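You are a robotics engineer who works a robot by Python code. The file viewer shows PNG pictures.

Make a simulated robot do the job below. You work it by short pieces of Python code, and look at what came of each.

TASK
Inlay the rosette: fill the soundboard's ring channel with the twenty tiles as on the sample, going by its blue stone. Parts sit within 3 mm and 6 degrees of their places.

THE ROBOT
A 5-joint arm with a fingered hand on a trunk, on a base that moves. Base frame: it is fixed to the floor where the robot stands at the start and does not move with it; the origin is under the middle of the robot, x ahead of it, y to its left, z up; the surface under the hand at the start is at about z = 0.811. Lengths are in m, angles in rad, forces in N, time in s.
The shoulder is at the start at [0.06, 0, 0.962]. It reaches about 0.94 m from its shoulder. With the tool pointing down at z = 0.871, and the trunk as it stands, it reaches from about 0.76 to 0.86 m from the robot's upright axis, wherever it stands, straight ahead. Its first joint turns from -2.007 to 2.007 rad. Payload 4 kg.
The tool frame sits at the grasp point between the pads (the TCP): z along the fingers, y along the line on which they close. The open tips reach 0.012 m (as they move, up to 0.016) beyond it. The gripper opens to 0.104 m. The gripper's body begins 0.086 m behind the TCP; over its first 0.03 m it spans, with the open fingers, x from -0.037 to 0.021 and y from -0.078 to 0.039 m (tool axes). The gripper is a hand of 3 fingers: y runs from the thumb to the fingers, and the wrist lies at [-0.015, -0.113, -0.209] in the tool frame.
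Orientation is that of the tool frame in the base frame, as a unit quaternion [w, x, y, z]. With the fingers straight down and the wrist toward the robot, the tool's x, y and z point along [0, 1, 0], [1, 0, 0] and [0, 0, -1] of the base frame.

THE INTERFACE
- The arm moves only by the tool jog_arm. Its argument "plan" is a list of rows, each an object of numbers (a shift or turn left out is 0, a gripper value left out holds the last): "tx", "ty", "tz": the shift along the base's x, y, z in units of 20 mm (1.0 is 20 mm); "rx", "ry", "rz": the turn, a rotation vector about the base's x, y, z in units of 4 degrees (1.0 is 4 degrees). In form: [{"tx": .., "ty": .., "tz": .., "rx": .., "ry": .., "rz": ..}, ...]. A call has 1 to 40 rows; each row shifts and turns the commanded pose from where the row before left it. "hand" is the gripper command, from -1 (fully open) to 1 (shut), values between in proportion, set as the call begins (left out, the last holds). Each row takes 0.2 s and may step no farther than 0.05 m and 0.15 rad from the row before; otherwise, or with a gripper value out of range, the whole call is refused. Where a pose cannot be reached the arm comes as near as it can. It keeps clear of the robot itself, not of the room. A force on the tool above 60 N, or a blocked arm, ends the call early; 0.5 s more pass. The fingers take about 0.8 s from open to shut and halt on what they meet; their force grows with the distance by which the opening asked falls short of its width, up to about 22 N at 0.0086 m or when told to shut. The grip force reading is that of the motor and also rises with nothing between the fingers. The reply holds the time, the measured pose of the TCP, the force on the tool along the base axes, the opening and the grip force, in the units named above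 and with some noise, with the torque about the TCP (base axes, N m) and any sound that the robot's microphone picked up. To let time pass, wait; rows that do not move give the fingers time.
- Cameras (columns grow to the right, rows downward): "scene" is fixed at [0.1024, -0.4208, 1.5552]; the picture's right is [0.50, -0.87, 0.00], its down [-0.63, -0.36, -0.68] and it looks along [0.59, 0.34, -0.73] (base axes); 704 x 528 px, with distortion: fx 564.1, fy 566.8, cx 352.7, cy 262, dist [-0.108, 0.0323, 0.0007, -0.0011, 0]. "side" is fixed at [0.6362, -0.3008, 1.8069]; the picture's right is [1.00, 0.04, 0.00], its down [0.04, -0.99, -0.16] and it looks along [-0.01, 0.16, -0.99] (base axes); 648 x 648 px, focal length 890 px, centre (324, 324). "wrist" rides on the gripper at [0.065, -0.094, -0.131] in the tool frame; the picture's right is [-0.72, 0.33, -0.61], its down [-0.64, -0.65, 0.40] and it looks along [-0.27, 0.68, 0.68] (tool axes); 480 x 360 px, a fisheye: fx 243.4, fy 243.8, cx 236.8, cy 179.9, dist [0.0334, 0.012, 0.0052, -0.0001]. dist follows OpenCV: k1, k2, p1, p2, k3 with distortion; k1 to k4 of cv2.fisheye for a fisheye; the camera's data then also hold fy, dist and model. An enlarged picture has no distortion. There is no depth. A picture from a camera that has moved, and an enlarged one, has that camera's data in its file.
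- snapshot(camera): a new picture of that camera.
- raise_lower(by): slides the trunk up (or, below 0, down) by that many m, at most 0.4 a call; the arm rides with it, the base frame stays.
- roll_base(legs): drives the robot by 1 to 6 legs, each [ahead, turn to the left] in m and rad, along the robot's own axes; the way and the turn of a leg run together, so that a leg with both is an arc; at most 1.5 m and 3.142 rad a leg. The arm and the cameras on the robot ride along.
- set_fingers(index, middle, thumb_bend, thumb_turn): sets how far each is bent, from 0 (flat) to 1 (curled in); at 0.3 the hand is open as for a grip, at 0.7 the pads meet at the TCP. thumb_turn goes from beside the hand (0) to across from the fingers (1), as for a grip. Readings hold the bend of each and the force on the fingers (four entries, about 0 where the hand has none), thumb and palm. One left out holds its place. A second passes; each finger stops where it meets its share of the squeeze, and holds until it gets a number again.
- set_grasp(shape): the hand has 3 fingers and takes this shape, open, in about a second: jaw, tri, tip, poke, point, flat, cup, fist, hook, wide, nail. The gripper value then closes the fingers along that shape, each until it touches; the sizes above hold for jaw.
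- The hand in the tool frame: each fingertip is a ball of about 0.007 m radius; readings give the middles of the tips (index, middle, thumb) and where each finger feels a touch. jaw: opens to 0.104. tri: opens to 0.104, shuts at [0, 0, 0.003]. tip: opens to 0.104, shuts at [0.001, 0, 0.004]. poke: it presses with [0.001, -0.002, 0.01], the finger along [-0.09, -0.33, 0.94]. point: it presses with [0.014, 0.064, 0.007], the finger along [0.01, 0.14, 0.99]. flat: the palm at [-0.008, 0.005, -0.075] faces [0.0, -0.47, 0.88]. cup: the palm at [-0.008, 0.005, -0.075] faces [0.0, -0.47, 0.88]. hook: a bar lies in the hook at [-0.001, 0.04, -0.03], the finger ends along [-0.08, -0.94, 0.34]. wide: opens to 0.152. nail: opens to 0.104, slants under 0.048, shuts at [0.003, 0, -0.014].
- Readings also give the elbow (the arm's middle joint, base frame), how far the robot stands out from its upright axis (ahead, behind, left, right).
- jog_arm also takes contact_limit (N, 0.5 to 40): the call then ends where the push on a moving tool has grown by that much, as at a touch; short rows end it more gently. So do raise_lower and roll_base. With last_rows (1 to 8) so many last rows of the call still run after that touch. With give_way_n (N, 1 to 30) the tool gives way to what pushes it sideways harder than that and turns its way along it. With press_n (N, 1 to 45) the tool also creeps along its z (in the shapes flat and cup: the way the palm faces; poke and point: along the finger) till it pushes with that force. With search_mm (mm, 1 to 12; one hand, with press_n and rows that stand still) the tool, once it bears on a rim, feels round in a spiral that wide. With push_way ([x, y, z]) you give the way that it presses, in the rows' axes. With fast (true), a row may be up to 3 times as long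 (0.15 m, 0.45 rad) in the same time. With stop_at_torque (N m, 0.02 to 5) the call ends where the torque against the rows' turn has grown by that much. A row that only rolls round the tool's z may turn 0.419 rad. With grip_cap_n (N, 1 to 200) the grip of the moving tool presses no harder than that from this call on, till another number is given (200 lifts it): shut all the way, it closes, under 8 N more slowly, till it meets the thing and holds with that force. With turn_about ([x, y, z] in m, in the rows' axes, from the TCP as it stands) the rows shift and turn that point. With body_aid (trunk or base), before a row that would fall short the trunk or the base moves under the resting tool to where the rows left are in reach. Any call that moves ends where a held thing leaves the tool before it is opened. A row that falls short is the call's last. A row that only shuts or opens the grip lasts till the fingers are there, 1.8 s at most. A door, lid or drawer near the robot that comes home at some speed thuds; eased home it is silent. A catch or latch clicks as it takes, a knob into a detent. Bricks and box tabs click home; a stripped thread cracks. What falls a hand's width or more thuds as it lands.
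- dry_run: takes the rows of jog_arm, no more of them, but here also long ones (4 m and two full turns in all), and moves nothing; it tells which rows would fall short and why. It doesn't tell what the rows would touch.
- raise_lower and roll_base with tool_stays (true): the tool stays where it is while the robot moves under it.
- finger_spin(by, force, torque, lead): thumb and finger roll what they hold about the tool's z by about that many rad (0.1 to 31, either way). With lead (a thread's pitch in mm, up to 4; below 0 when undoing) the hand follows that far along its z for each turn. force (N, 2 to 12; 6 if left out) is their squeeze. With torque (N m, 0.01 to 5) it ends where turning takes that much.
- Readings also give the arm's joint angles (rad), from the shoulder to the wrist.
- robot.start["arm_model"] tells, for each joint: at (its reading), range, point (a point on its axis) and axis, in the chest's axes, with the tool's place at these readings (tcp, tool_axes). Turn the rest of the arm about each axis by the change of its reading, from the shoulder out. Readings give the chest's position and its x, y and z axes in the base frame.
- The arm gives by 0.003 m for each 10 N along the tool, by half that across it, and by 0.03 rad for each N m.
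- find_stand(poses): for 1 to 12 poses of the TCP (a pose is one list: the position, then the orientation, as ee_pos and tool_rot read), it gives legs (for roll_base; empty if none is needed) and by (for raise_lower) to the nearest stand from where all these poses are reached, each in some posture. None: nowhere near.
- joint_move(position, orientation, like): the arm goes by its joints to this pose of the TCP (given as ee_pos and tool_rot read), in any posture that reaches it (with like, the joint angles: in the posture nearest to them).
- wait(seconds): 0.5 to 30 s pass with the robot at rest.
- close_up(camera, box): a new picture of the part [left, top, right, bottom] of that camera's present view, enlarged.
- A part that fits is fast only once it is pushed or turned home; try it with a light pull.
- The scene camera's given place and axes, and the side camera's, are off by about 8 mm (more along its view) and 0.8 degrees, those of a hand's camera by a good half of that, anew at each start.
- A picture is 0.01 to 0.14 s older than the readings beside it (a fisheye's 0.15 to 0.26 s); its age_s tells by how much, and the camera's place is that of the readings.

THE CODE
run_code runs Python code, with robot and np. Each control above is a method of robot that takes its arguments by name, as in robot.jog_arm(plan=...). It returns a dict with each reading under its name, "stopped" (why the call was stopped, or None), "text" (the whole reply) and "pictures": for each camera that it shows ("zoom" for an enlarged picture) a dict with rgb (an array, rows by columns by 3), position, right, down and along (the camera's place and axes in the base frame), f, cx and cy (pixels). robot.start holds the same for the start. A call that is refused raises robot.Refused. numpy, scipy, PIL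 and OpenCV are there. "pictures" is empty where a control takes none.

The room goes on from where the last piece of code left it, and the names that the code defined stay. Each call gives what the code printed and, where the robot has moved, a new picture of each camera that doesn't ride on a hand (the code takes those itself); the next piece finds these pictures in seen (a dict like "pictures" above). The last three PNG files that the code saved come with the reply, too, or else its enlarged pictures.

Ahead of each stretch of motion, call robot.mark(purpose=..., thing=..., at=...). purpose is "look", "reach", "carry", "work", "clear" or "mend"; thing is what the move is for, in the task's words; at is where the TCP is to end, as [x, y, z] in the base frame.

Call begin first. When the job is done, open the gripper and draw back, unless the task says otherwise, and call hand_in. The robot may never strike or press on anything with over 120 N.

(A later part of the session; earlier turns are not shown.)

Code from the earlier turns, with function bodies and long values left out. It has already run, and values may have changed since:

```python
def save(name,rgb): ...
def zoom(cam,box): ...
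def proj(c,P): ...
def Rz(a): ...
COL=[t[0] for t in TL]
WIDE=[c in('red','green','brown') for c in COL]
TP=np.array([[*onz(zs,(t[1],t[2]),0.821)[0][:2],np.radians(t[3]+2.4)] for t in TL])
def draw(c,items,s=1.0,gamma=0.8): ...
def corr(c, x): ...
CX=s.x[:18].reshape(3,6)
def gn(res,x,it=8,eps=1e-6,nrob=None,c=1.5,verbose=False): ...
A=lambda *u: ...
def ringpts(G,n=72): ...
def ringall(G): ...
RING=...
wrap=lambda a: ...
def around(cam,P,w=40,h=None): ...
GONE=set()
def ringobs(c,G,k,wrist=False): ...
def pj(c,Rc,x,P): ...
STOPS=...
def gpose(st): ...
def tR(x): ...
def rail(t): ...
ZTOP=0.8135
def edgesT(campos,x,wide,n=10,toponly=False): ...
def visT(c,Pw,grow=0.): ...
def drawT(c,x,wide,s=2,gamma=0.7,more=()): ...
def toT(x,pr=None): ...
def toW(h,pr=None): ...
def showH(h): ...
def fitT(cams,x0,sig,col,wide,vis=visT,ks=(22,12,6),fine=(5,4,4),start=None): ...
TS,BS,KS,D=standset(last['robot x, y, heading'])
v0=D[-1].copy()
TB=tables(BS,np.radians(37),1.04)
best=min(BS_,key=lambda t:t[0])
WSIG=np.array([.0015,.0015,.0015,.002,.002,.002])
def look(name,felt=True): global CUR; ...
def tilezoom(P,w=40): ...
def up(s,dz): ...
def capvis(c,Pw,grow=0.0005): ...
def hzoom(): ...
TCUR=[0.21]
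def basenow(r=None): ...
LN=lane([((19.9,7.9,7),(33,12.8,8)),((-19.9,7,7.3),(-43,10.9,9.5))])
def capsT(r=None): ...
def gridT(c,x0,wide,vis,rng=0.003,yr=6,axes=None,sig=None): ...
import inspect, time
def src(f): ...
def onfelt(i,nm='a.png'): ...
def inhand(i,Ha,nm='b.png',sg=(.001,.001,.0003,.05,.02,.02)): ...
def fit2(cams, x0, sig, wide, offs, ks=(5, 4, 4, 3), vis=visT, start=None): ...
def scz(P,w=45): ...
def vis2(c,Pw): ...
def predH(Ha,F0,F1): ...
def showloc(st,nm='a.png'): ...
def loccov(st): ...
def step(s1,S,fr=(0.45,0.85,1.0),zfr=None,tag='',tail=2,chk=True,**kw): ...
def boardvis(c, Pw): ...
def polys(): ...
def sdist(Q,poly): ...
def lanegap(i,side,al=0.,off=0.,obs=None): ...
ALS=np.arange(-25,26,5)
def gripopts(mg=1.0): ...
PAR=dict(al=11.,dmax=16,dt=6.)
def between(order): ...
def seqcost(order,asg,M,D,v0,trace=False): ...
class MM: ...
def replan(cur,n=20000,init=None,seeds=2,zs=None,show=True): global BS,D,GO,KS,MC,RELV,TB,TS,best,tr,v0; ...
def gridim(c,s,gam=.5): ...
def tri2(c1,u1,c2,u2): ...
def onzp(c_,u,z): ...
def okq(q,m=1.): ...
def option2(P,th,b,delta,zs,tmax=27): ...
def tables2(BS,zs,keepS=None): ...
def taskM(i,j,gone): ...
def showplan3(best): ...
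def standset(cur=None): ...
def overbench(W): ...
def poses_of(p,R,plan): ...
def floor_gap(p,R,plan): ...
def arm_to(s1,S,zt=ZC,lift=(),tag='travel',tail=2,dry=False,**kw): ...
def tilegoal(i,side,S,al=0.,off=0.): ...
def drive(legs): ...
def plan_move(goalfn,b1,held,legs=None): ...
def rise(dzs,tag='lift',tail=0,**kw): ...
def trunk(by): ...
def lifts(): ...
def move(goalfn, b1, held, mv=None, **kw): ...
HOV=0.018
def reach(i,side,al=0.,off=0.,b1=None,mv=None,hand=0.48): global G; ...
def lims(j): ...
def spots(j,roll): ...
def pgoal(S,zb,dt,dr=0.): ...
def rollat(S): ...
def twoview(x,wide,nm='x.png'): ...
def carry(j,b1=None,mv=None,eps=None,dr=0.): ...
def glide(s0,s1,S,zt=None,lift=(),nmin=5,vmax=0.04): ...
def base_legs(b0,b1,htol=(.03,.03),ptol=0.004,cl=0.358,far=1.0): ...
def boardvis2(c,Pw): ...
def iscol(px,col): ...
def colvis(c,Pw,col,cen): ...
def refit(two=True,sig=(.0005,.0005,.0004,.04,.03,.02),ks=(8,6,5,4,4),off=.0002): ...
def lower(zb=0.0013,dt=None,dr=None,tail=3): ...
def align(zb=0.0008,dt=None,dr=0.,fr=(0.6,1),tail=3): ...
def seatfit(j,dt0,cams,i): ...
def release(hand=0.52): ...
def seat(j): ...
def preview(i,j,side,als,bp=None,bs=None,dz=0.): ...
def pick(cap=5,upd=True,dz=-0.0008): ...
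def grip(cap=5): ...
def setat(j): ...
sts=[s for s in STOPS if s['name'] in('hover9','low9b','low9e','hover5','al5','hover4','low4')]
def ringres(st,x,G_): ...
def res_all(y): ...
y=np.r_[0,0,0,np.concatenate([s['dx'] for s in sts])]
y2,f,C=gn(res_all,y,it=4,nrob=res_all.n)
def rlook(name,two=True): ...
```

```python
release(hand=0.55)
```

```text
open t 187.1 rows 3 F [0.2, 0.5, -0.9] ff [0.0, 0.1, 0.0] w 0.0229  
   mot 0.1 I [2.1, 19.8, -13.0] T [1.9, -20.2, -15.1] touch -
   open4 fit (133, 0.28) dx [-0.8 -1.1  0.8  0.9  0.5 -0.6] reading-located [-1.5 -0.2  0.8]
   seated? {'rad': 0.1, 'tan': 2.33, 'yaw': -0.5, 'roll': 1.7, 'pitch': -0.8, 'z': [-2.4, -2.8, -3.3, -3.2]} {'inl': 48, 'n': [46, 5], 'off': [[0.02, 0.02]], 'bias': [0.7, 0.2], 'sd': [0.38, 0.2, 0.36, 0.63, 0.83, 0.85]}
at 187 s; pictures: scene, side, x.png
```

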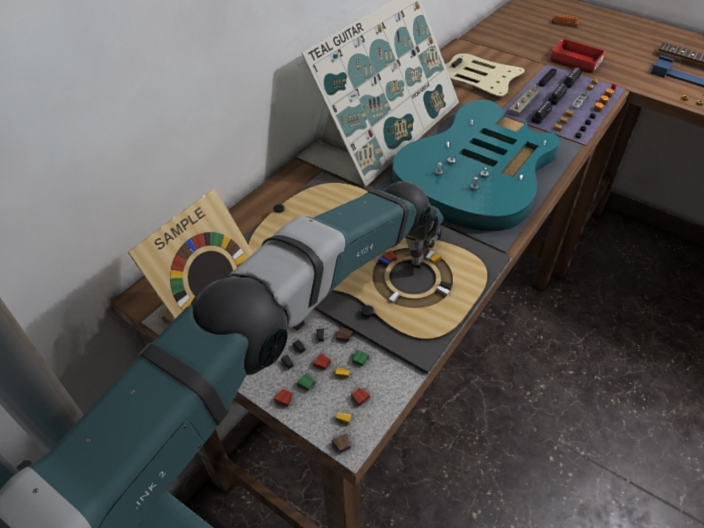

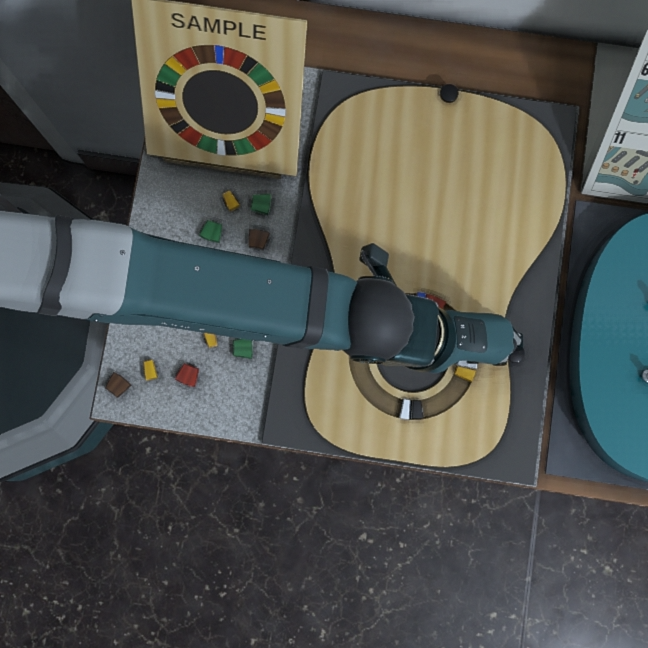

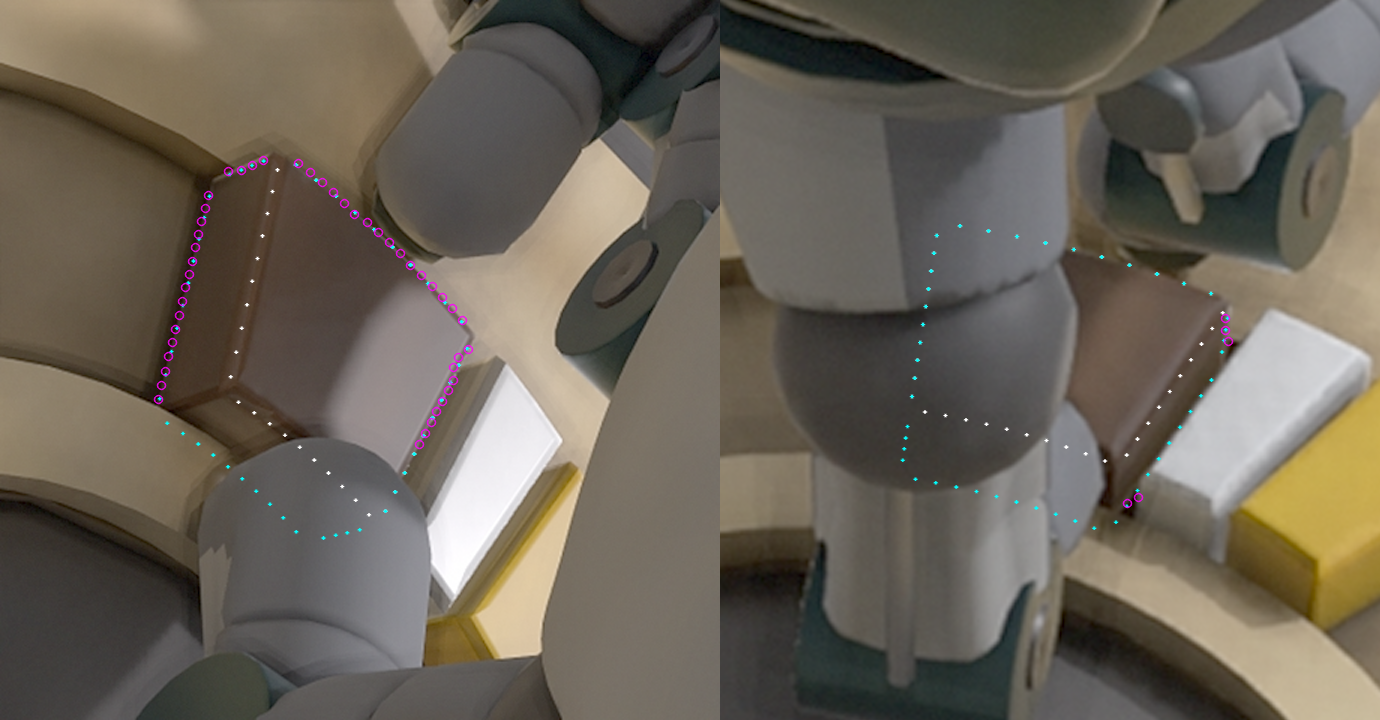

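```python
def gripopts(mg=1.0):
    obs=polys(); O={}
    for i in range(20):
        if i in GONE: continue
        o=[]
        for s in (0,1):
            for a,al in enumerate(ALS):
                if abs(al)>(25 if WIDE[i] else 10): continue
                sets=[]
                for of in ((0,-.002,.002,-.0035,.0035) if WIDE[i] else (0,)):
                    t_=.0164*np.tan(np.radians(al))
                    if abs(of-t_)>(.0061 if WIDE[i] else .003) or abs(of+t_)>.0102: continue
                    B=frozenset(k for k,d in lanegap(i,s,np.radians(al),of,obs).items() if d<mg)
                    if 'mat' in B or 'smp' in B or any(b<=B for b,_ in sets): continue
                    sets.append((B,of))
                o+=[(s,a,of,B) for B,of in sets]
        O[i]=o
    return O
t0=time.time(); replan(basenow(),n=50000,init=best,seeds=2,zs=1.10); print(time.time()-t0)
for i_ in GO: print(i_,[(s,int(ALS[a]),of*1000) for s,a,of,B in GO[i_] if not B])
```

```text
[245.7, 246.1, 246.3]
cost 245.7 moves 13 dist 8.34
 tile 11 brown  slot  6 s0 al  10 off  0  t -0.72C tau   13   -> t -0.72C tau   11  
 tile  8 brown  slot 19 s0 al -20 off -4  t -0.21  tau   -6   -> t  0.15  tau   -6  
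 tile  2 red    slot 18 s0 al -25 off -2  t  0.15  tau   24   -> t  0.15  tau  -17  
 tile 14 yellow slot 14 s1 al   0 off  0  t  0.15  tau   -3   -> t -0.57  tau    3  
 tile  7 green  slot 10 s0 al  20 off  0  t -0.57  tau  -11   -> t  0.21  tau  -11F 
 tile  9 brown  slot 13 s1 al -15 off -2  t  0.21  tau    8F  -> t -0.42  tau   12  
 tile 19 black  slot  1 s0 al   0 off  0  t -0.42  tau   -3   -> t  0.00  tau   -2  
 tile 18 black  slot 12 s0 al   5 off  0  t  0.00  tau    2   -> t  0.00  tau   16F 
 tile  3 red    slot 11 s1 al   0 off  0  t  0.00  tau    2   -> t  0.00  tau    1  
 tile  6 green  slot  8 s0 al  10 off  0  t  0.00  tau   -7   -> t  0.48T tau  -10F 
 tile 12 yellow slot 17 s1 al  -5 off  0  t  0.48T tau    1   -> t  0.48T tau  -16F 
 tile 13 yellow slot  3 s0 al   5 off  0  t  0.48T tau   10   -> t  0.00  tau   16  
 tile  5 green  slot 16 s1 al  15 off  2  t  0.21  tau    6   -> t -0.72  tau   11  
 tile  4 green  slot  2 s0 al   5 off  0  t -0.72  tau    9   -> t  0.00  tau    5  
 tile 17 black  slot 15 s1 al  10 off  0  t  0.00  tau    7Fz -> t -0.69  tau    3  
 tile  1 red    slot  7 s1 al   0 off  0  t -0.69  tau    0   -> t  0.72T tau   -3  
54.19550132751465
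1 [(0, 0, -3.5), (0, 5, -2.0), (0, 10, 0), (0, 15, 0), (0, 20, 2.0), (0, 25, 2.0), (1, 0, -2.0), (1, 5, 0), (1, 10, 0), (1, 15, 0), (1, 20, 0), (1, 25, 2.0)]
2 []
3 [(0, 5, -3.5), (0, 10, 0), (0, 15, 0), (0, 20, 0), (0, 25, 2.0), (1, -25, -2.0), (1, -15, -3.5), (1, -10, -2.0), (1, -5, 0), (1, 0, 0), (1, 5, 0), (1, 10, 0), (1, 15, 0), (1, 20, 0), (1, 25, 2.0)]
4 []
5 [(0, 20, 0)]
6 [(0, -25, -2.0), (0, -20, -3.5), (0, 5, 2.0), (0, 10, 0), (0, 15, 0), (0, 20, 0), (0, 25, 2.0), (1, 10, 3.5), (1, 15, 0), (1, 20, 0), (1, 25, 2.0)]
7 [(0, 20, 0), (0, 25, 2.0)]
8 [(0, -25, -2.0), (0, -20, -3.5), (1, -25, -2.0)]
9 [(0, -20, 0), (0, -15, 0), (1, -20, 0), (1, -15, -2.0)]
11 [(0, -25, -2.0), (0, -20, 0), (0, -15, 0), (0, -10, 0), (0, -5, 0), (0, 0, 0), (0, 5, 0), (0, 10, 0), (0, 15, 0), (0, 20, 0), (0, 25, 2.0), (1, -25, -2.0), (1, -20, 0), (1, -15, 0), (1, -10, 0), (1, -5, 0), (1, 0, 0), (1, 5, 0), (1, 10, 0), (1, 15, 0), (1, 20, 0), (1, 25, 2.0)]
12 []
13 []
14 [(0, -10, 0), (0, -5, 0), (0, 0, 0), (0, 5, 0), (0, 10, 0), (1, -10, 0), (1, -5, 0), (1, 0, 0), (1, 5, 0), (1, 10, 0)]
17 []
18 [(1, 0, 0)]
19 []
at 187 s; pictures: none, as the robot has not moved
```

```python
def lanegap(i,side,al=0.,off=0.,obs=None,d=0.):
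    obs=obs or polys(); a=TP[i][2]; v=A(-np.sin(a),np.cos(a)); u=A(np.cos(a+al),np.sin(a+al)); pts=TP[i][:2]+np.outer(LN[:,0],u*(1-2*side))+off*v+d*A(-u[1],u[0])
    return {k:float((sdist(pts,p_)-LN[:,1]).min()*1000) for k,p_ in obs.items() if k!=i}
def gripopts(mg=1.0):
    obs=polys(); O={}
    for i in range(20):
        if i in GONE: continue
        o=[]
        for s in (0,1):
            for a,al in enumerate(ALS):
                if abs(al)>(25 if WIDE[i] else 10): continue
                sets=[]
                for of,d in [(of,0) for of in ((0,-.002,.002,-.0035,.0035) if WIDE[i] else (0,))]+[(0,sg*d) for d in (.008,.012,.016,.02,.025) for sg in(1,-1)]:
                    t_=.0164*np.tan(np.radians(al))
                    if abs(of-t_)>(.0061 if WIDE[i] else .003) or abs(of+t_)>.0102 or (d and abs(al)>10): continue
                    B=frozenset(k for k,g in lanegap(i,s,np.radians(al),of,obs,d).items() if g<mg+(d!=0))
                    if d: B|={k for k,g in lanegap(i,s,np.radians(al),of,obs).items() if g<mg and k in('mat','smp')}
                    if 'mat' in B or 'smp' in B or any(b<=B for b,_ in sets): continue
                    sets.append((B,(of,d)))
                o+=[(s,a,of,B) for B,of in sets]
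        O[i]=o
    return O
PAR.update(al=10.,sw=2.0)
def taskM(i,j,gone):
    key=(i,j,frozenset(gone)&RELV[i]); m=MC.get(key)
    if m is None:
        Tp,Fp,Ts,Fs=TB; cs=[]; idx=[]; fc=A(0,3.5,1.2,4.7)
        for n,(s,a,(of,d),B) in enumerate(GO[i]):
            if not B<=key[2]: continue
            x,y=Tp[i,s,a][:,None],Ts[j,s,a][None]; dt=abs(x-y)*(1.0 if WIDE[i] else 0.85)
            c=(x/PAR['tp'])**2+(y/PAR['ts'])**2+(dt/PAR['dt'])**2+np.where((dt>PAR['dmax'])|(abs(x)>PAR['tpmax']),1e3,0)+fc[Fp[i,s,a]][:,None]+fc[Fs[j,s,a]][None]+D+(ALS[a]/(PAR['al'] if WIDE[i] else 7))**2+abs(of)*250+(d!=0)*PAR['sw']+abs(d)*70
            cs.append(np.nan_to_num(c,nan=1e3)); idx.append(n)
        if cs: cs=np.array(cs); m=(cs.min(0),np.array(idx)[cs.argmin(0)])
        else: m=(D+100,np.zeros(D.shape,int))
        m=(np.minimum(m[0],D+150).astype(np.float32),m[1]); MC[key]=m
    return m
def showplan3(best):
    tr=seqcost(best[1],best[2],None,D,v0,True); ks=[k for t in tr for k in t[3:]]; d=np.abs(np.diff(TS[ks])); FL=['  ','F ',' z','Fz']
    print('cost %.1f moves %d dist %.2f'%(best[0],(np.diff(ks)!=0).sum(),d.sum()))
    for i,j,(s,a,(of,sw),B),kp,k in tr: print(' tile %2d %-6s slot %2d s%d al %3d off %4.1f sw %3.0f  t %5.2f%s tau %4.0f%s -> t %5.2f%s tau %4.0f%s'%(i,COL[i],j,s,ALS[a],of*1000,sw*1000,TS[kp],' TC'[KS[kp]],TB[0][i,s,a,kp],FL[TB[1][i,s,a,kp]],TS[k],' TC'[KS[k]],TB[2][j,s,a,k],FL[TB[3][j,s,a,k]]))
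    return tr
t0=time.time(); replan(basenow(),n=60000,init=best,seeds=2,zs=1.10); print(time.time()-t0)
```

```text
[160.5, 158.7, 158.7]
cost 158.7 moves 14 dist 8.28
 tile 11 brown  slot  6 s0 al  10 off  0.0 sw   0  t -0.72C tau   13   -> t -0.72C tau   11  
 tile  1 red    slot  7 s1 al   0 off -2.0 sw   0  t -0.72C tau   -3   -> t  0.66T tau   -7  
 tile 14 yellow slot 14 s1 al   0 off  0.0 sw   0  t  0.15  tau   -3   -> t -0.57  tau    3  
 tile  7 green  slot 10 s0 al  20 off  0.0 sw   0  t -0.57  tau  -11   -> t  0.21  tau  -11F 
 tile  9 brown  slot 19 s0 al -15 off  0.0 sw   0  t  0.21  tau    4   -> t  0.21  tau   -5  
 tile  3 red    slot 11 s1 al   0 off  0.0 sw   0  t  0.03  tau    5   -> t  0.03  tau    3  
 tile  2 red    slot 18 s0 al  -5 off  0.0 sw  20  t  0.03  tau   -3   -> t  0.48T tau   -5  
 tile 12 yellow slot 17 s1 al  -5 off  0.0 sw  -8  t  0.48T tau    1   -> t  0.48T tau  -16F 
 tile 13 yellow slot  3 s0 al   5 off  0.0 sw   0  t  0.48T tau   10   -> t -0.12  tau   10  
 tile 18 black  slot  1 s0 al   0 off  0.0 sw   0  t -0.12  tau   -3   -> t -0.12  tau   -9  
 tile 19 black  slot 12 s0 al   5 off  0.0 sw   0  t -0.12  tau   15   -> t  0.00  tau   16F 
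 tile 17 black  slot 15 s1 al  10 off  0.0 sw  25  t  0.00  tau    7Fz -> t -0.72  tau    1  
 tile  4 green  slot  2 s0 al   5 off  0.0 sw   0  t -0.72  tau    9   -> t  0.00  tau    5  
 tile  5 green  slot  8 s1 al   0 off  0.0 sw   0  t  0.00  tau    2   -> t  0.54T tau    1  
 tile  8 brown  slot 13 s0 al  20 off  0.0 sw   0  t  0.54T tau   15   -> t  0.00  tau   18F 
 tile  6 green  slot 16 s0 al  -5 off  0.0 sw   0  t -0.15  tau   -8   -> t  0.72T tau  -13  
75.3031075000763
at 187 s; pictures: none, as the robot has not moved
```

```python
preview(11,6,0,(0,5,10))
reach(11,0,al=8)
```

```text
al 0 tau  21.6 ok [-1.36, 0.55, 2.52, -0.69, 0.59, 0.28] tau  19.9 ok [-1.51, 1.2, 0.91, 0.28, 0.53, 0.66] {}
al 5 tau  17.3 ok [-1.36, 0.54, 2.5, -0.62, 0.48, 0.29] tau  15.3 ok [-1.51, 1.23, 0.85, 0.35, 0.42, 0.66] {}
al 10 tau  13.2 ok [-1.36, 0.53, 2.48, -0.57, 0.37, 0.3] tau  11.0 ok [-1.51, 1.25, 0.8, 0.4, 0.31, 0.67] {}
   travel rows 16 gap 0.033 floor 0.016
travel t 190.8 rows 18 F [-0.1, -0.6, 0.4] ff [0.0, 0.0, 0.0] w 0.0269  
   hover11 fit (235, 0.45) dx [-3.3  0.6 -2.1  1.3 -1.3  0.7] reading-located [-1.6  0.8 -0.8]
   tile 11 moved [-0.91 -0.36] 1.3 28 [34]
   pin err along 1.31 across -1.06 z 19.19 [ 0.34 -0.04]
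   tau 14.9 lanes {}
at 191 s; pictures: scene, side, a.png
```

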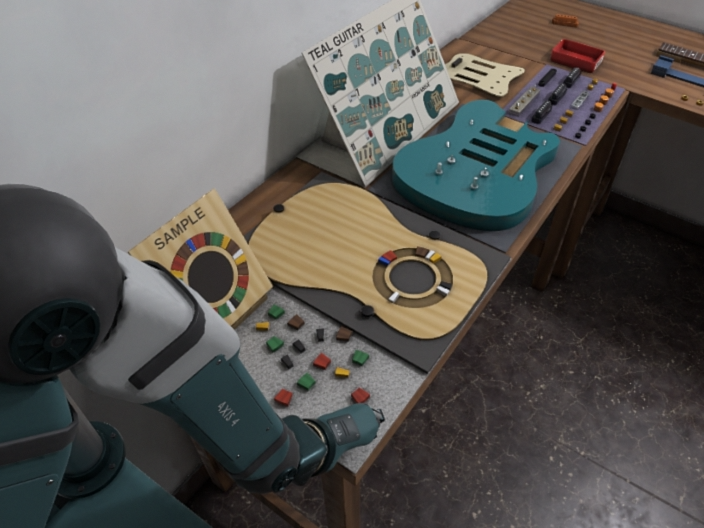

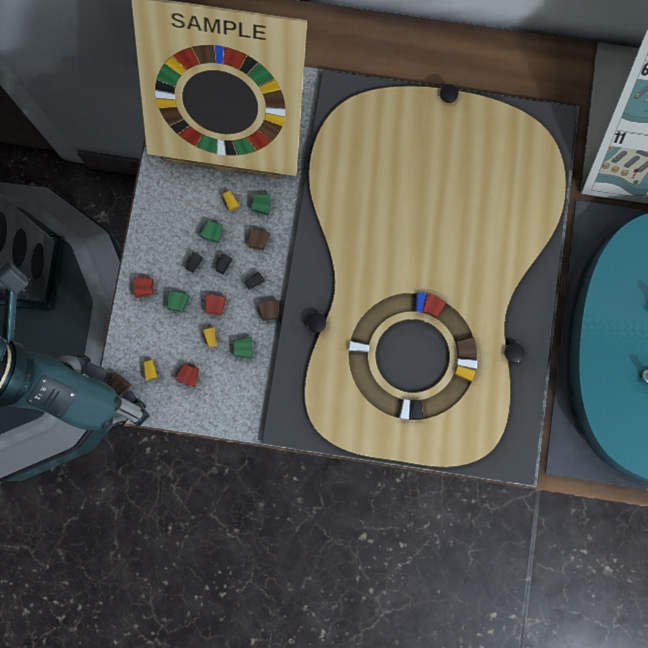

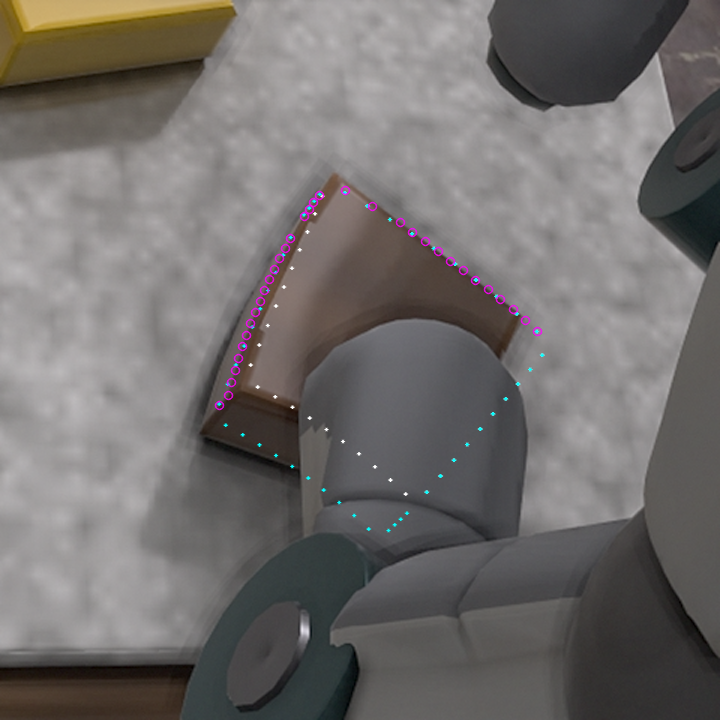

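```python
def see_tile(i,nm='a.png',rng=0.003,yr=6):
    c=tilezoom(np.r_[TP[i][:2],ZTOP-.003]); x0=np.r_[TP[i][:2],ZTOP,TP[i][2],0,0]; sg=np.array([.003,.003,.0001,.15,.002,.002]); o=[]
    x=fitT([c],x0,sg,COL[i],WIDE[i],vis=capvis,ks=(),start=gridT(c,x0,WIDE[i],capvis,rng=rng,yr=yr)); o.append((fitT.info['inl'],x,fitT.ob,fitT.info))
    if COL[i]!='black': x=fitT([c],x0,sg,COL[i],WIDE[i],vis=capvis,ks=(30,18,10,6)); o.append((fitT.info['inl'],x,fitT.ob,fitT.info))
    n,x,fitT.ob,inf=max(o,key=lambda t:t[0])
    print('   tile',i,'moved',((x[:2]-TP[i][:2])*1000).round(2),np.degrees(wrap(x[3]-TP[i][2])).round(1),[t[0] for t in o],inf['n']); save(nm,drawT(c,x,WIDE[i],1.2)); return x
def onfelt(i,nm='a.png'):
    c=hzoom(); x0=np.r_[TP[i][:2],ZTOP,TP[i][2],0,0]; sg=np.array([.003,.003,.0002,.2,.005,.005]); o=[]
    for a in ((0,) if abs(G['al'])<.06 else (0,.5,1)):
        x1=x0+A(0,0,0,a*G['al'],0,0); x=fitT([c],x1,sg,COL[i],WIDE[i],ks=(),start=gridT(c,x1,WIDE[i],visT,yr=9)); o.append((fitT.info['inl'],x,fitT.ob,fitT.info))
    if COL[i]!='black': x=fitT([c],x0,sg,COL[i],WIDE[i],ks=(36,22,12,6)); o.append((fitT.info['inl'],x,fitT.ob,fitT.info))
    n,x,fitT.ob,inf=max(o,key=lambda t:t[0]); Ha=toT(x); print('   on felt',showH(Ha),[t[0] for t in o],inf['n']); save(nm,drawT(c,x,WIDE[i],1.5,gamma=.55)); return Ha
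def inhand(i,Ha,nm='b.png',sg=(.001,.001,.0003,.05,.02,.02)):
    c=hzoom(); x0=toW(Ha); o=[]
    x=fitT([c],x0,np.array(sg),COL[i],WIDE[i],ks=(),start=gridT(c,x0,WIDE[i],visT,rng=.0015,yr=6)); o.append((fitT.info['inl'],x,fitT.ob,fitT.info))
    if COL[i]!='black': x=fitT([c],x0,np.array(sg),COL[i],WIDE[i]); o.append((fitT.info['inl'],x,fitT.ob,fitT.info))
    n,x,fitT.ob,fitT.info=max(o,key=lambda t:t[0]); H=toT(x)
    print('   held',showH(H),[t[0] for t in o],fitT.info['n']); save(nm,drawT(c,x,WIDE[i],1.5,gamma=.55)); return H
G['x']=see_tile(11)
```

```text
tile 11 moved [-0.84 -0.35] 0.9 [25, 26] [33]
at 191 s; pictures: a.png
```

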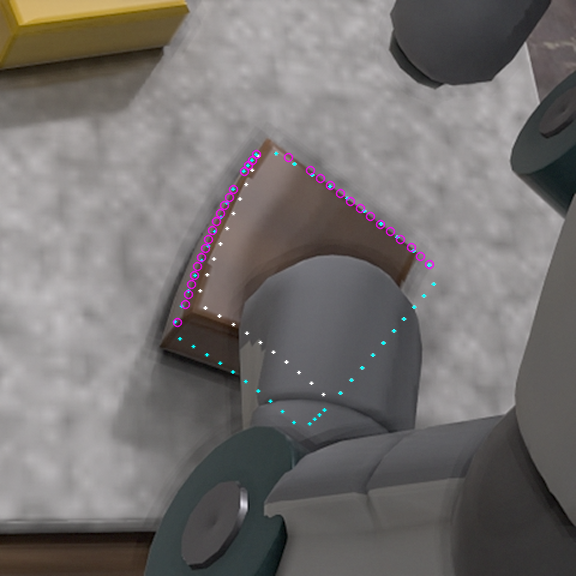

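```python
def fit_any(i,c,vis,yaws=np.arange(0,360,10),rng=0.003,x0=None):
    o=[]; P=TP[i][:2] if x0 is None else x0
    for a in np.radians(yaws):
        x1=np.r_[P,ZTOP,a,0,0]; x=fitT([c],x1,np.array([.004,.004,.0001,.15,.002,.002]),COL[i],WIDE[i],vis=vis,ks=(),start=gridT(c,x1,WIDE[i],vis,rng=rng,yr=4.5))
        u=fitT.ob[0]; r_=abs(((proj(c,x[:3]+u[1]@tR(x).T)-u[2])*u[3]).sum(1)+fitT.info['bias']); o.append((np.exp(-(r_/0.9)**2).sum(),x,fitT.ob))
    o.sort(key=lambda t:-t[0]); alt=[t for t in o if abs(wrap(t[1][3]-o[0][1][3]))>.4]; fitT.ob=o[0][2]
    print('tile',i,o[0][1][:2].round(4),'yaw %.1f (was %.1f) score %.0f; next %.0f at %.0f'%(np.degrees(wrap(o[0][1][3])),np.degrees(wrap(TP[i][2])),o[0][0],alt[0][0] if alt else 0,np.degrees(wrap(alt[0][1][3])) if alt else 0)); return o[0][1]
c=tilezoom(np.r_[TP[11][:2],ZTOP-.003]); x=fit_any(11,c,capvis); save('a.png',drawT(c,x,True,1.2)); x11=x
cs=corr(zoom('side',[125,180,295,400]),CX[0]); im=draw(cs,[(np.r_[TP[k][:2],ZTOP]+edgesT(cs['position'],np.r_[TP[k][:2],ZTOP,TP[k][2],0,0],WIDE[k],toponly=True)[0]@Rz(TP[k][2]).T,(255,255,255)) for k in range(20) if k not in GONE],2,.6); save('b.png',im)
```

```text
tile 11 [ 0.3981 -0.2174] yaw -143.2 (was -43.2) score 24; next 23 at 55
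at 191 s; pictures: a.png, b.png
```

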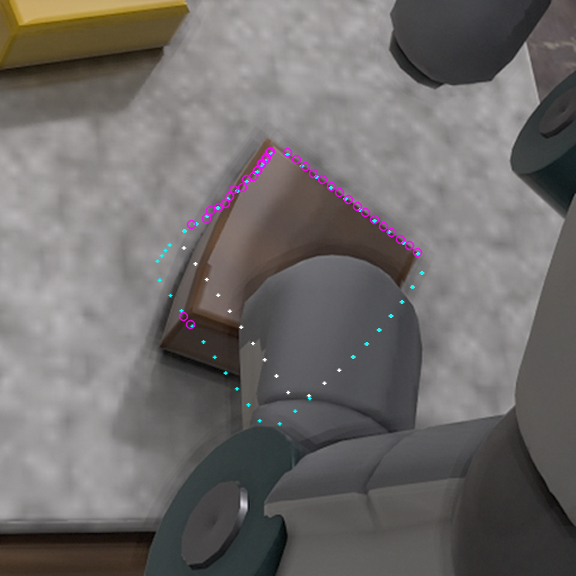

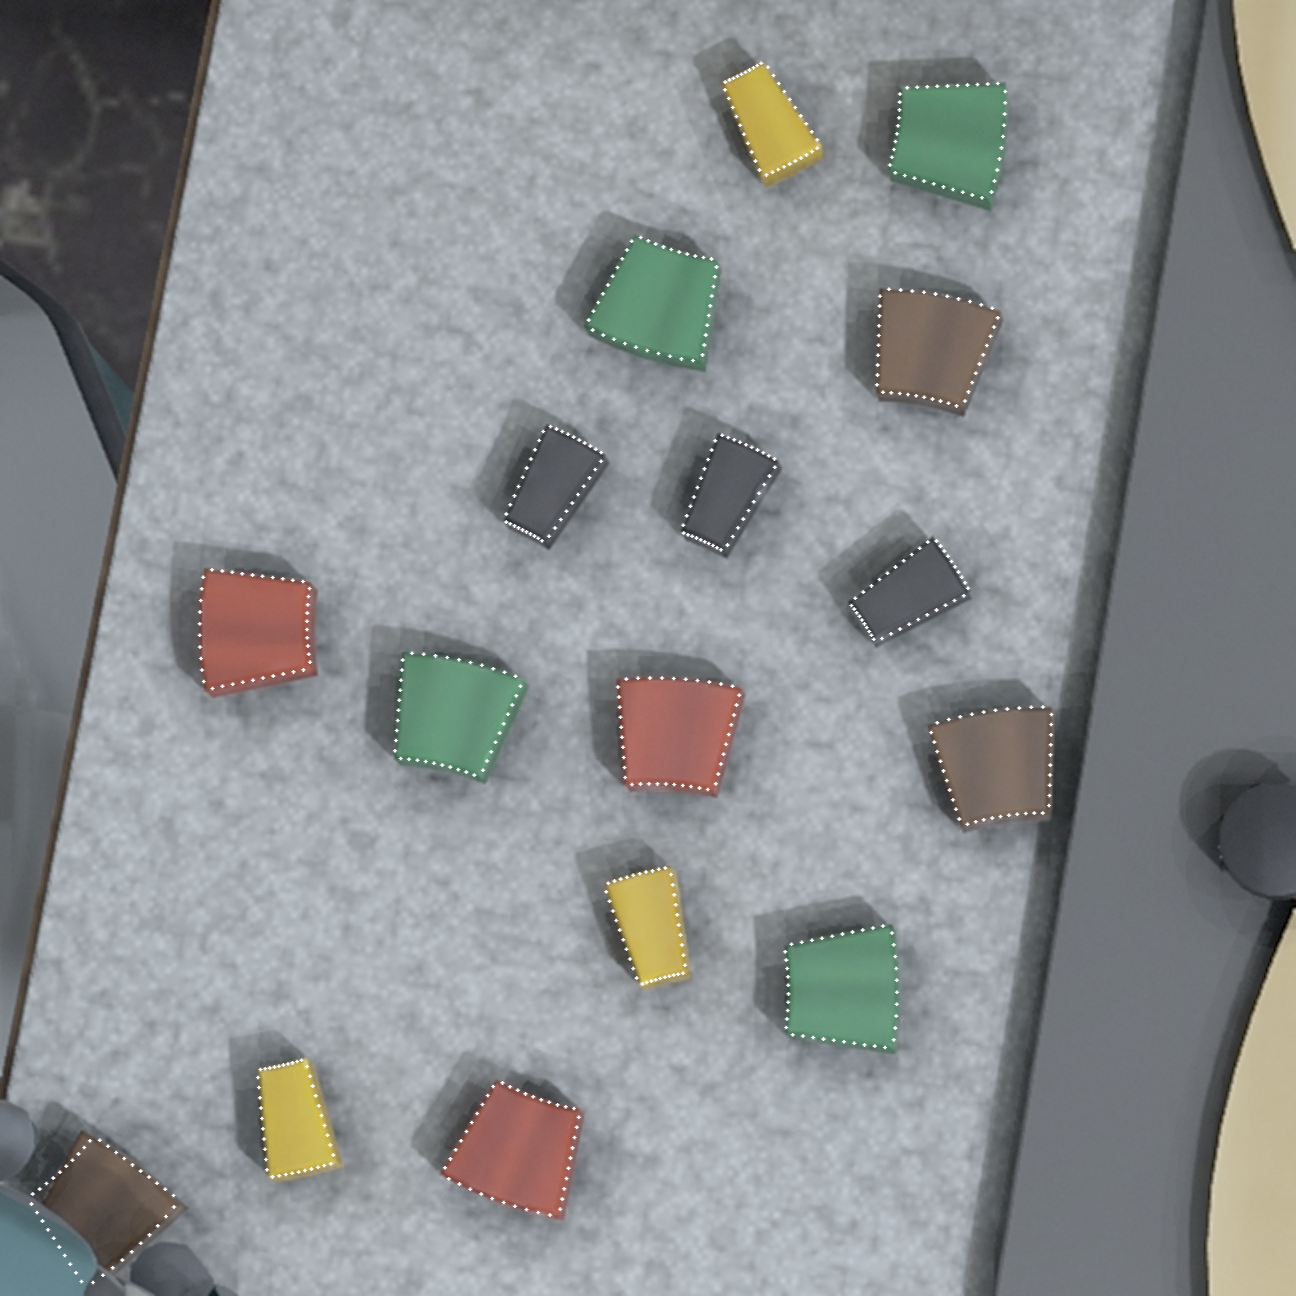

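```python
c=tilezoom(np.r_[TP[11][:2],ZTOP-.003]); cs=corr(around('side',np.r_[TP[11][:2],ZTOP],54),CX[0])
x=fit2([c,cs],np.r_[TP[11][:2],ZTOP,np.radians(55),0,0],np.array([.003,.003,.0001,.15,.002,.002]),True,(0,.0003),ks=(9,7,5,4,4),vis=lambda c_,P:capvis(c_,P,-.002)); print(x[:2].round(4),np.degrees(x[3]),fit2.info)
u=(proj(cs,x[:3])[0]*3).astype(int); save('a.png',np.hstack([drawT(c,x,True,1.2),drawT(cs,x,True,3,.6)[u[1]-288:u[1]+288,u[0]-288:u[0]+288]])); x11=x
```

```text
[ 0.398  -0.2177] 55.82988375925433 {'inl': 67, 'n': [43, 43], 'off': [[-0.11, 0.3]], 'bias': [-0.0, -0.1], 'sd': [0.05, 0.06, 0.1, 0.18, 0.11, 0.11]}
at 191 s; pictures: a.png
```

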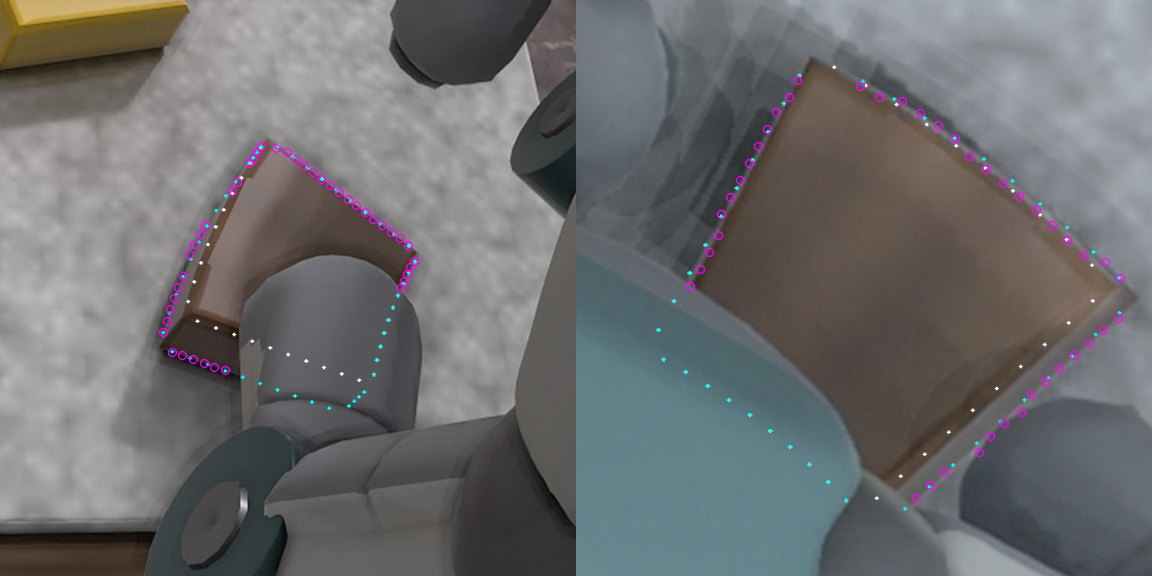

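```python
TP[11]=[x11[0],x11[1],x11[3]]
t0=time.time(); replan(basenow(),n=80000,init=best,seeds=3,zs=1.10); print(time.time()-t0)
```

```text
[161.2, 160.4, 161.3, 163.3]
cost 160.4 moves 13 dist 8.49
 tile  9 brown  slot 19 s0 al -15 off  0.0 sw   0  t  0.15  tau   -1   -> t  0.15  tau  -10  
 tile 14 yellow slot 14 s1 al   0 off  0.0 sw   0  t  0.15  tau   -3   -> t -0.60  tau    1  
 tile  2 red    slot 18 s0 al  -5 off  0.0 sw  20  t  0.00  tau   -6   -> t  0.48T tau   -5  
 tile 12 yellow slot 17 s1 al  -5 off  0.0 sw  -8  t  0.48T tau    1   -> t  0.48T tau  -16F 
 tile 13 yellow slot  3 s0 al   5 off  0.0 sw   0  t  0.48T tau   10   -> t  0.00  tau   16  
 tile 18 black  slot  1 s0 al   0 off  0.0 sw   0  t  0.00  tau    6   -> t  0.00  tau   -2  
 tile 17 black  slot 15 s1 al  10 off  0.0 sw  25  t  0.00  tau    7Fz -> t -0.60  tau    9  
 tile  7 green  slot  2 s0 al  20 off  0.0 sw   0  t -0.60  tau  -14   -> t -0.15  tau  -15  
 tile 11 brown  slot 13 s1 al   5 off  0.0 sw   0  t -0.15  tau    8F  -> t -0.15  tau   14  
 tile 19 black  slot 12 s0 al   5 off  0.0 sw   0  t -0.15  tau   13   -> t -0.06  tau   11F 
 tile  3 red    slot 11 s1 al   0 off  0.0 sw   0  t -0.06  tau   -3   -> t -0.06  tau   -3  
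 tile  6 green  slot  8 s0 al   0 off  0.0 sw   0  t -0.06  tau   -4   -> t  0.42  tau   -8F 
 tile  5 green  slot 16 s1 al  10 off  0.0 sw   0  t  0.24  tau   12   -> t -0.72  tau   15  
 tile  4 green  slot 10 s0 al   5 off  0.0 sw   0  t -0.72  tau    9   -> t  0.27  tau    9F 
 tile  8 brown  slot  6 s0 al  10 off  0.0 sw   0  t  0.27  tau    5   -> t -0.72  tau   11  
 tile  1 red    slot  7 s1 al   0 off  0.0 sw   0  t -0.72  tau   -3   -> t  0.72T tau   -3  
116.17322421073914
at 191 s; pictures: none, as the robot has not moved
```

```python
b1=rail(0.16); preview(9,19,0,(-15,-17),b1,b1); preview(14,14,1,(0,),b1,rail(-.6))
G=dict(i=9)
mv=plan_move(lambda S:up(tilegoal(9,0,S,np.radians(-16))[0],HOV),b1,False)
reach(9,0,al=-16,b1=b1,mv=mv,hand=0.47); TCUR[0]=0.16
```

```text
al -15 tau   0.2 ok [-1.62, 0.63, 2.12, -0.28, 0.01, 0.41] tau  -9.2 ok [-1.35, 0.66, 1.98, -0.19, -0.25, 0.44] {19: 2.7, 'mat': 3.5}
al -17 tau   1.7 ok [-1.62, 0.63, 2.12, -0.29, 0.05, 0.4] tau  -7.6 ok [-1.35, 0.66, 1.98, -0.18, -0.21, 0.44] {19: 3.8}
al 0 tau  -1.9 ok [-1.91, 0.55, 2.31, -0.4, -0.05, 0.35] tau   1.2 ok [-1.76, 0.88, 1.53, 0.06, 0.04, 0.55] {}
legs [[0.291, 0.348], [0.372, 1.039], [0.211, 0.155]] end [ 0.49  -0.638 -0.097] arm before 0.15 after 0.00 gap 0.110 over bench 0.038 from [ 0.52 -0.13] to [ 0.57 -0.12] ik [-1.61  0.59  2.11 -0.24  0.02  0.41  0.  ]
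   swing rows 6 gap 0.149 floor 0.017
swing t 192.6 rows 6 F [0.0, 0.2, 0.4] ff [0.0, 0.0, 0.0] w 0.0269  
drive 6.3 s [ 0.4815 -0.6426 -0.1198] off [-8.1 -4.1 -1.3] ff [0.0, 0.0] 
   travel rows 3 gap 0.101 floor 9.000
travel t 200.0 rows 5 F [1.4, 0.4, 0.3] ff [0.0, 0.0, 0.0] w 0.0269  
   hover9 fit (418, 0.44) dx [-1.4  0.2  0.3  0.2 -3.5  0. ] reading-located [ 0.9 -1.7 -0.8]
   tile 9 moved [-0.05 -0.13] -0.4 [36, 36] [39]
   pin err along -1.54 across 0.04 z 18.98 [-0.31  0.29]
   tau 0.0 lanes {19: 3.3}
at 200 s; pictures: scene, side, a.png
```

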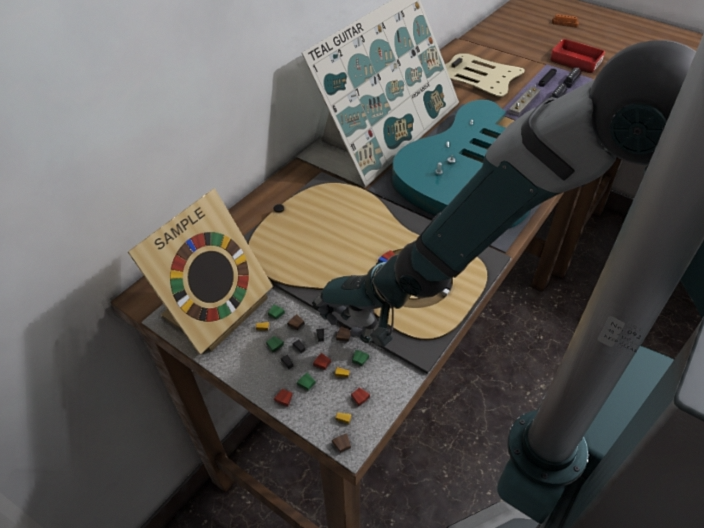

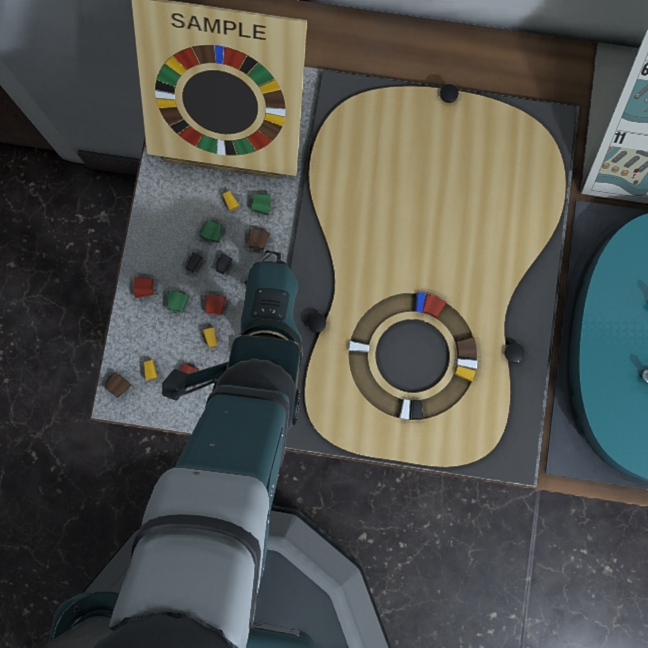

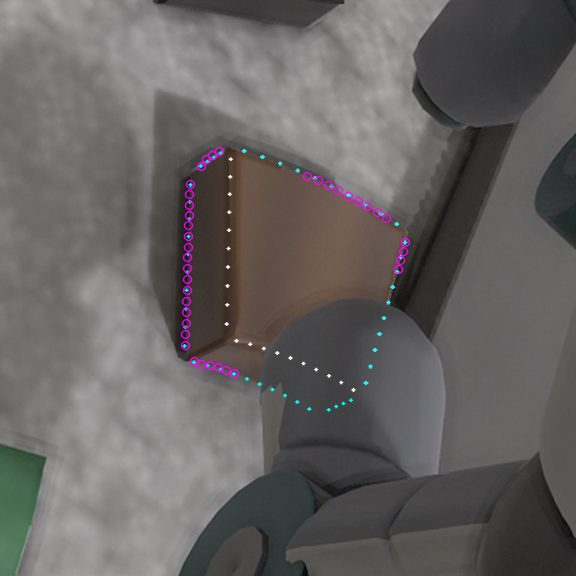

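```python
G['al']=np.radians(-15); setat(19); pick()
```

```text
step [  0.12   1.4  -19.78] [ 1.06 -0.29]
down t 201.4 rows 4 F [0.4, 0.4, 0.2] ff [0.0, 0.0, 0.0] w 0.0269  
press t 202.1 rows 3 F [1.1, -0.5, 3.6] ff [1.2, 0.0, 1.7] w 0.0272  
   mot 0.0 I [2.4, 20.9, -13.3] T [2.3, -22.2, -15.4] touch [[6.0, 17.1, -5.7], None, [1.1, -22.6, -7.3]]
   down9 fit (350, 0.51) dx [-1.4 -1.4 -0.3 -0.3 -3.2 -0.2] reading-located [ 1.  -1.5 -1.4]
   pin err along 0.27 across -0.07 z -1.56 [ 0.12 -0.12]
shut t 203.2 rows 3 F [0.5, -0.2, 3.2] ff [6.3, 0.0, 5.6] w 0.0181  
   mot 5.5 I [2.6, 14.7, -14.4] T [3.0, -17.7, -15.8] touch [[2.4, 10.2, -11.0], None, [4.2, -12.8, -11.9]]
   shut9 fit (360, 0.54) dx [-1.2  0.7  0.6  1.1 -2.9 -0.4] reading-located [ 1.7 -1.5 -1.1]
   on felt ([3.06, -2.87, -17.02], [1.5, 0.5, -6.3]) [42, 42, 42, 42] [49]
lift t 204.6 rows 6 F [-0.6, 0.6, 0.4] ff [4.8, 0.0, 4.9] w 0.0166  
   mot 4.7 I [2.8, 14.9, -12.5] T [2.9, -16.2, -15.1] touch [[1.6, 10.5, -11.3], None, [2.8, -11.4, -12.4]]
   lift9 fit (408, 0.39) dx [ 1.   0.4  0.6 -1.8 -3.   0. ] reading-located [ 1.6 -1.1 -1.3]
   held ([3.62, -2.44, -16.82], [1.5, -0.1, -4.6]) [47, 47] [48]
at 205 s; pictures: scene, side, y.png
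```

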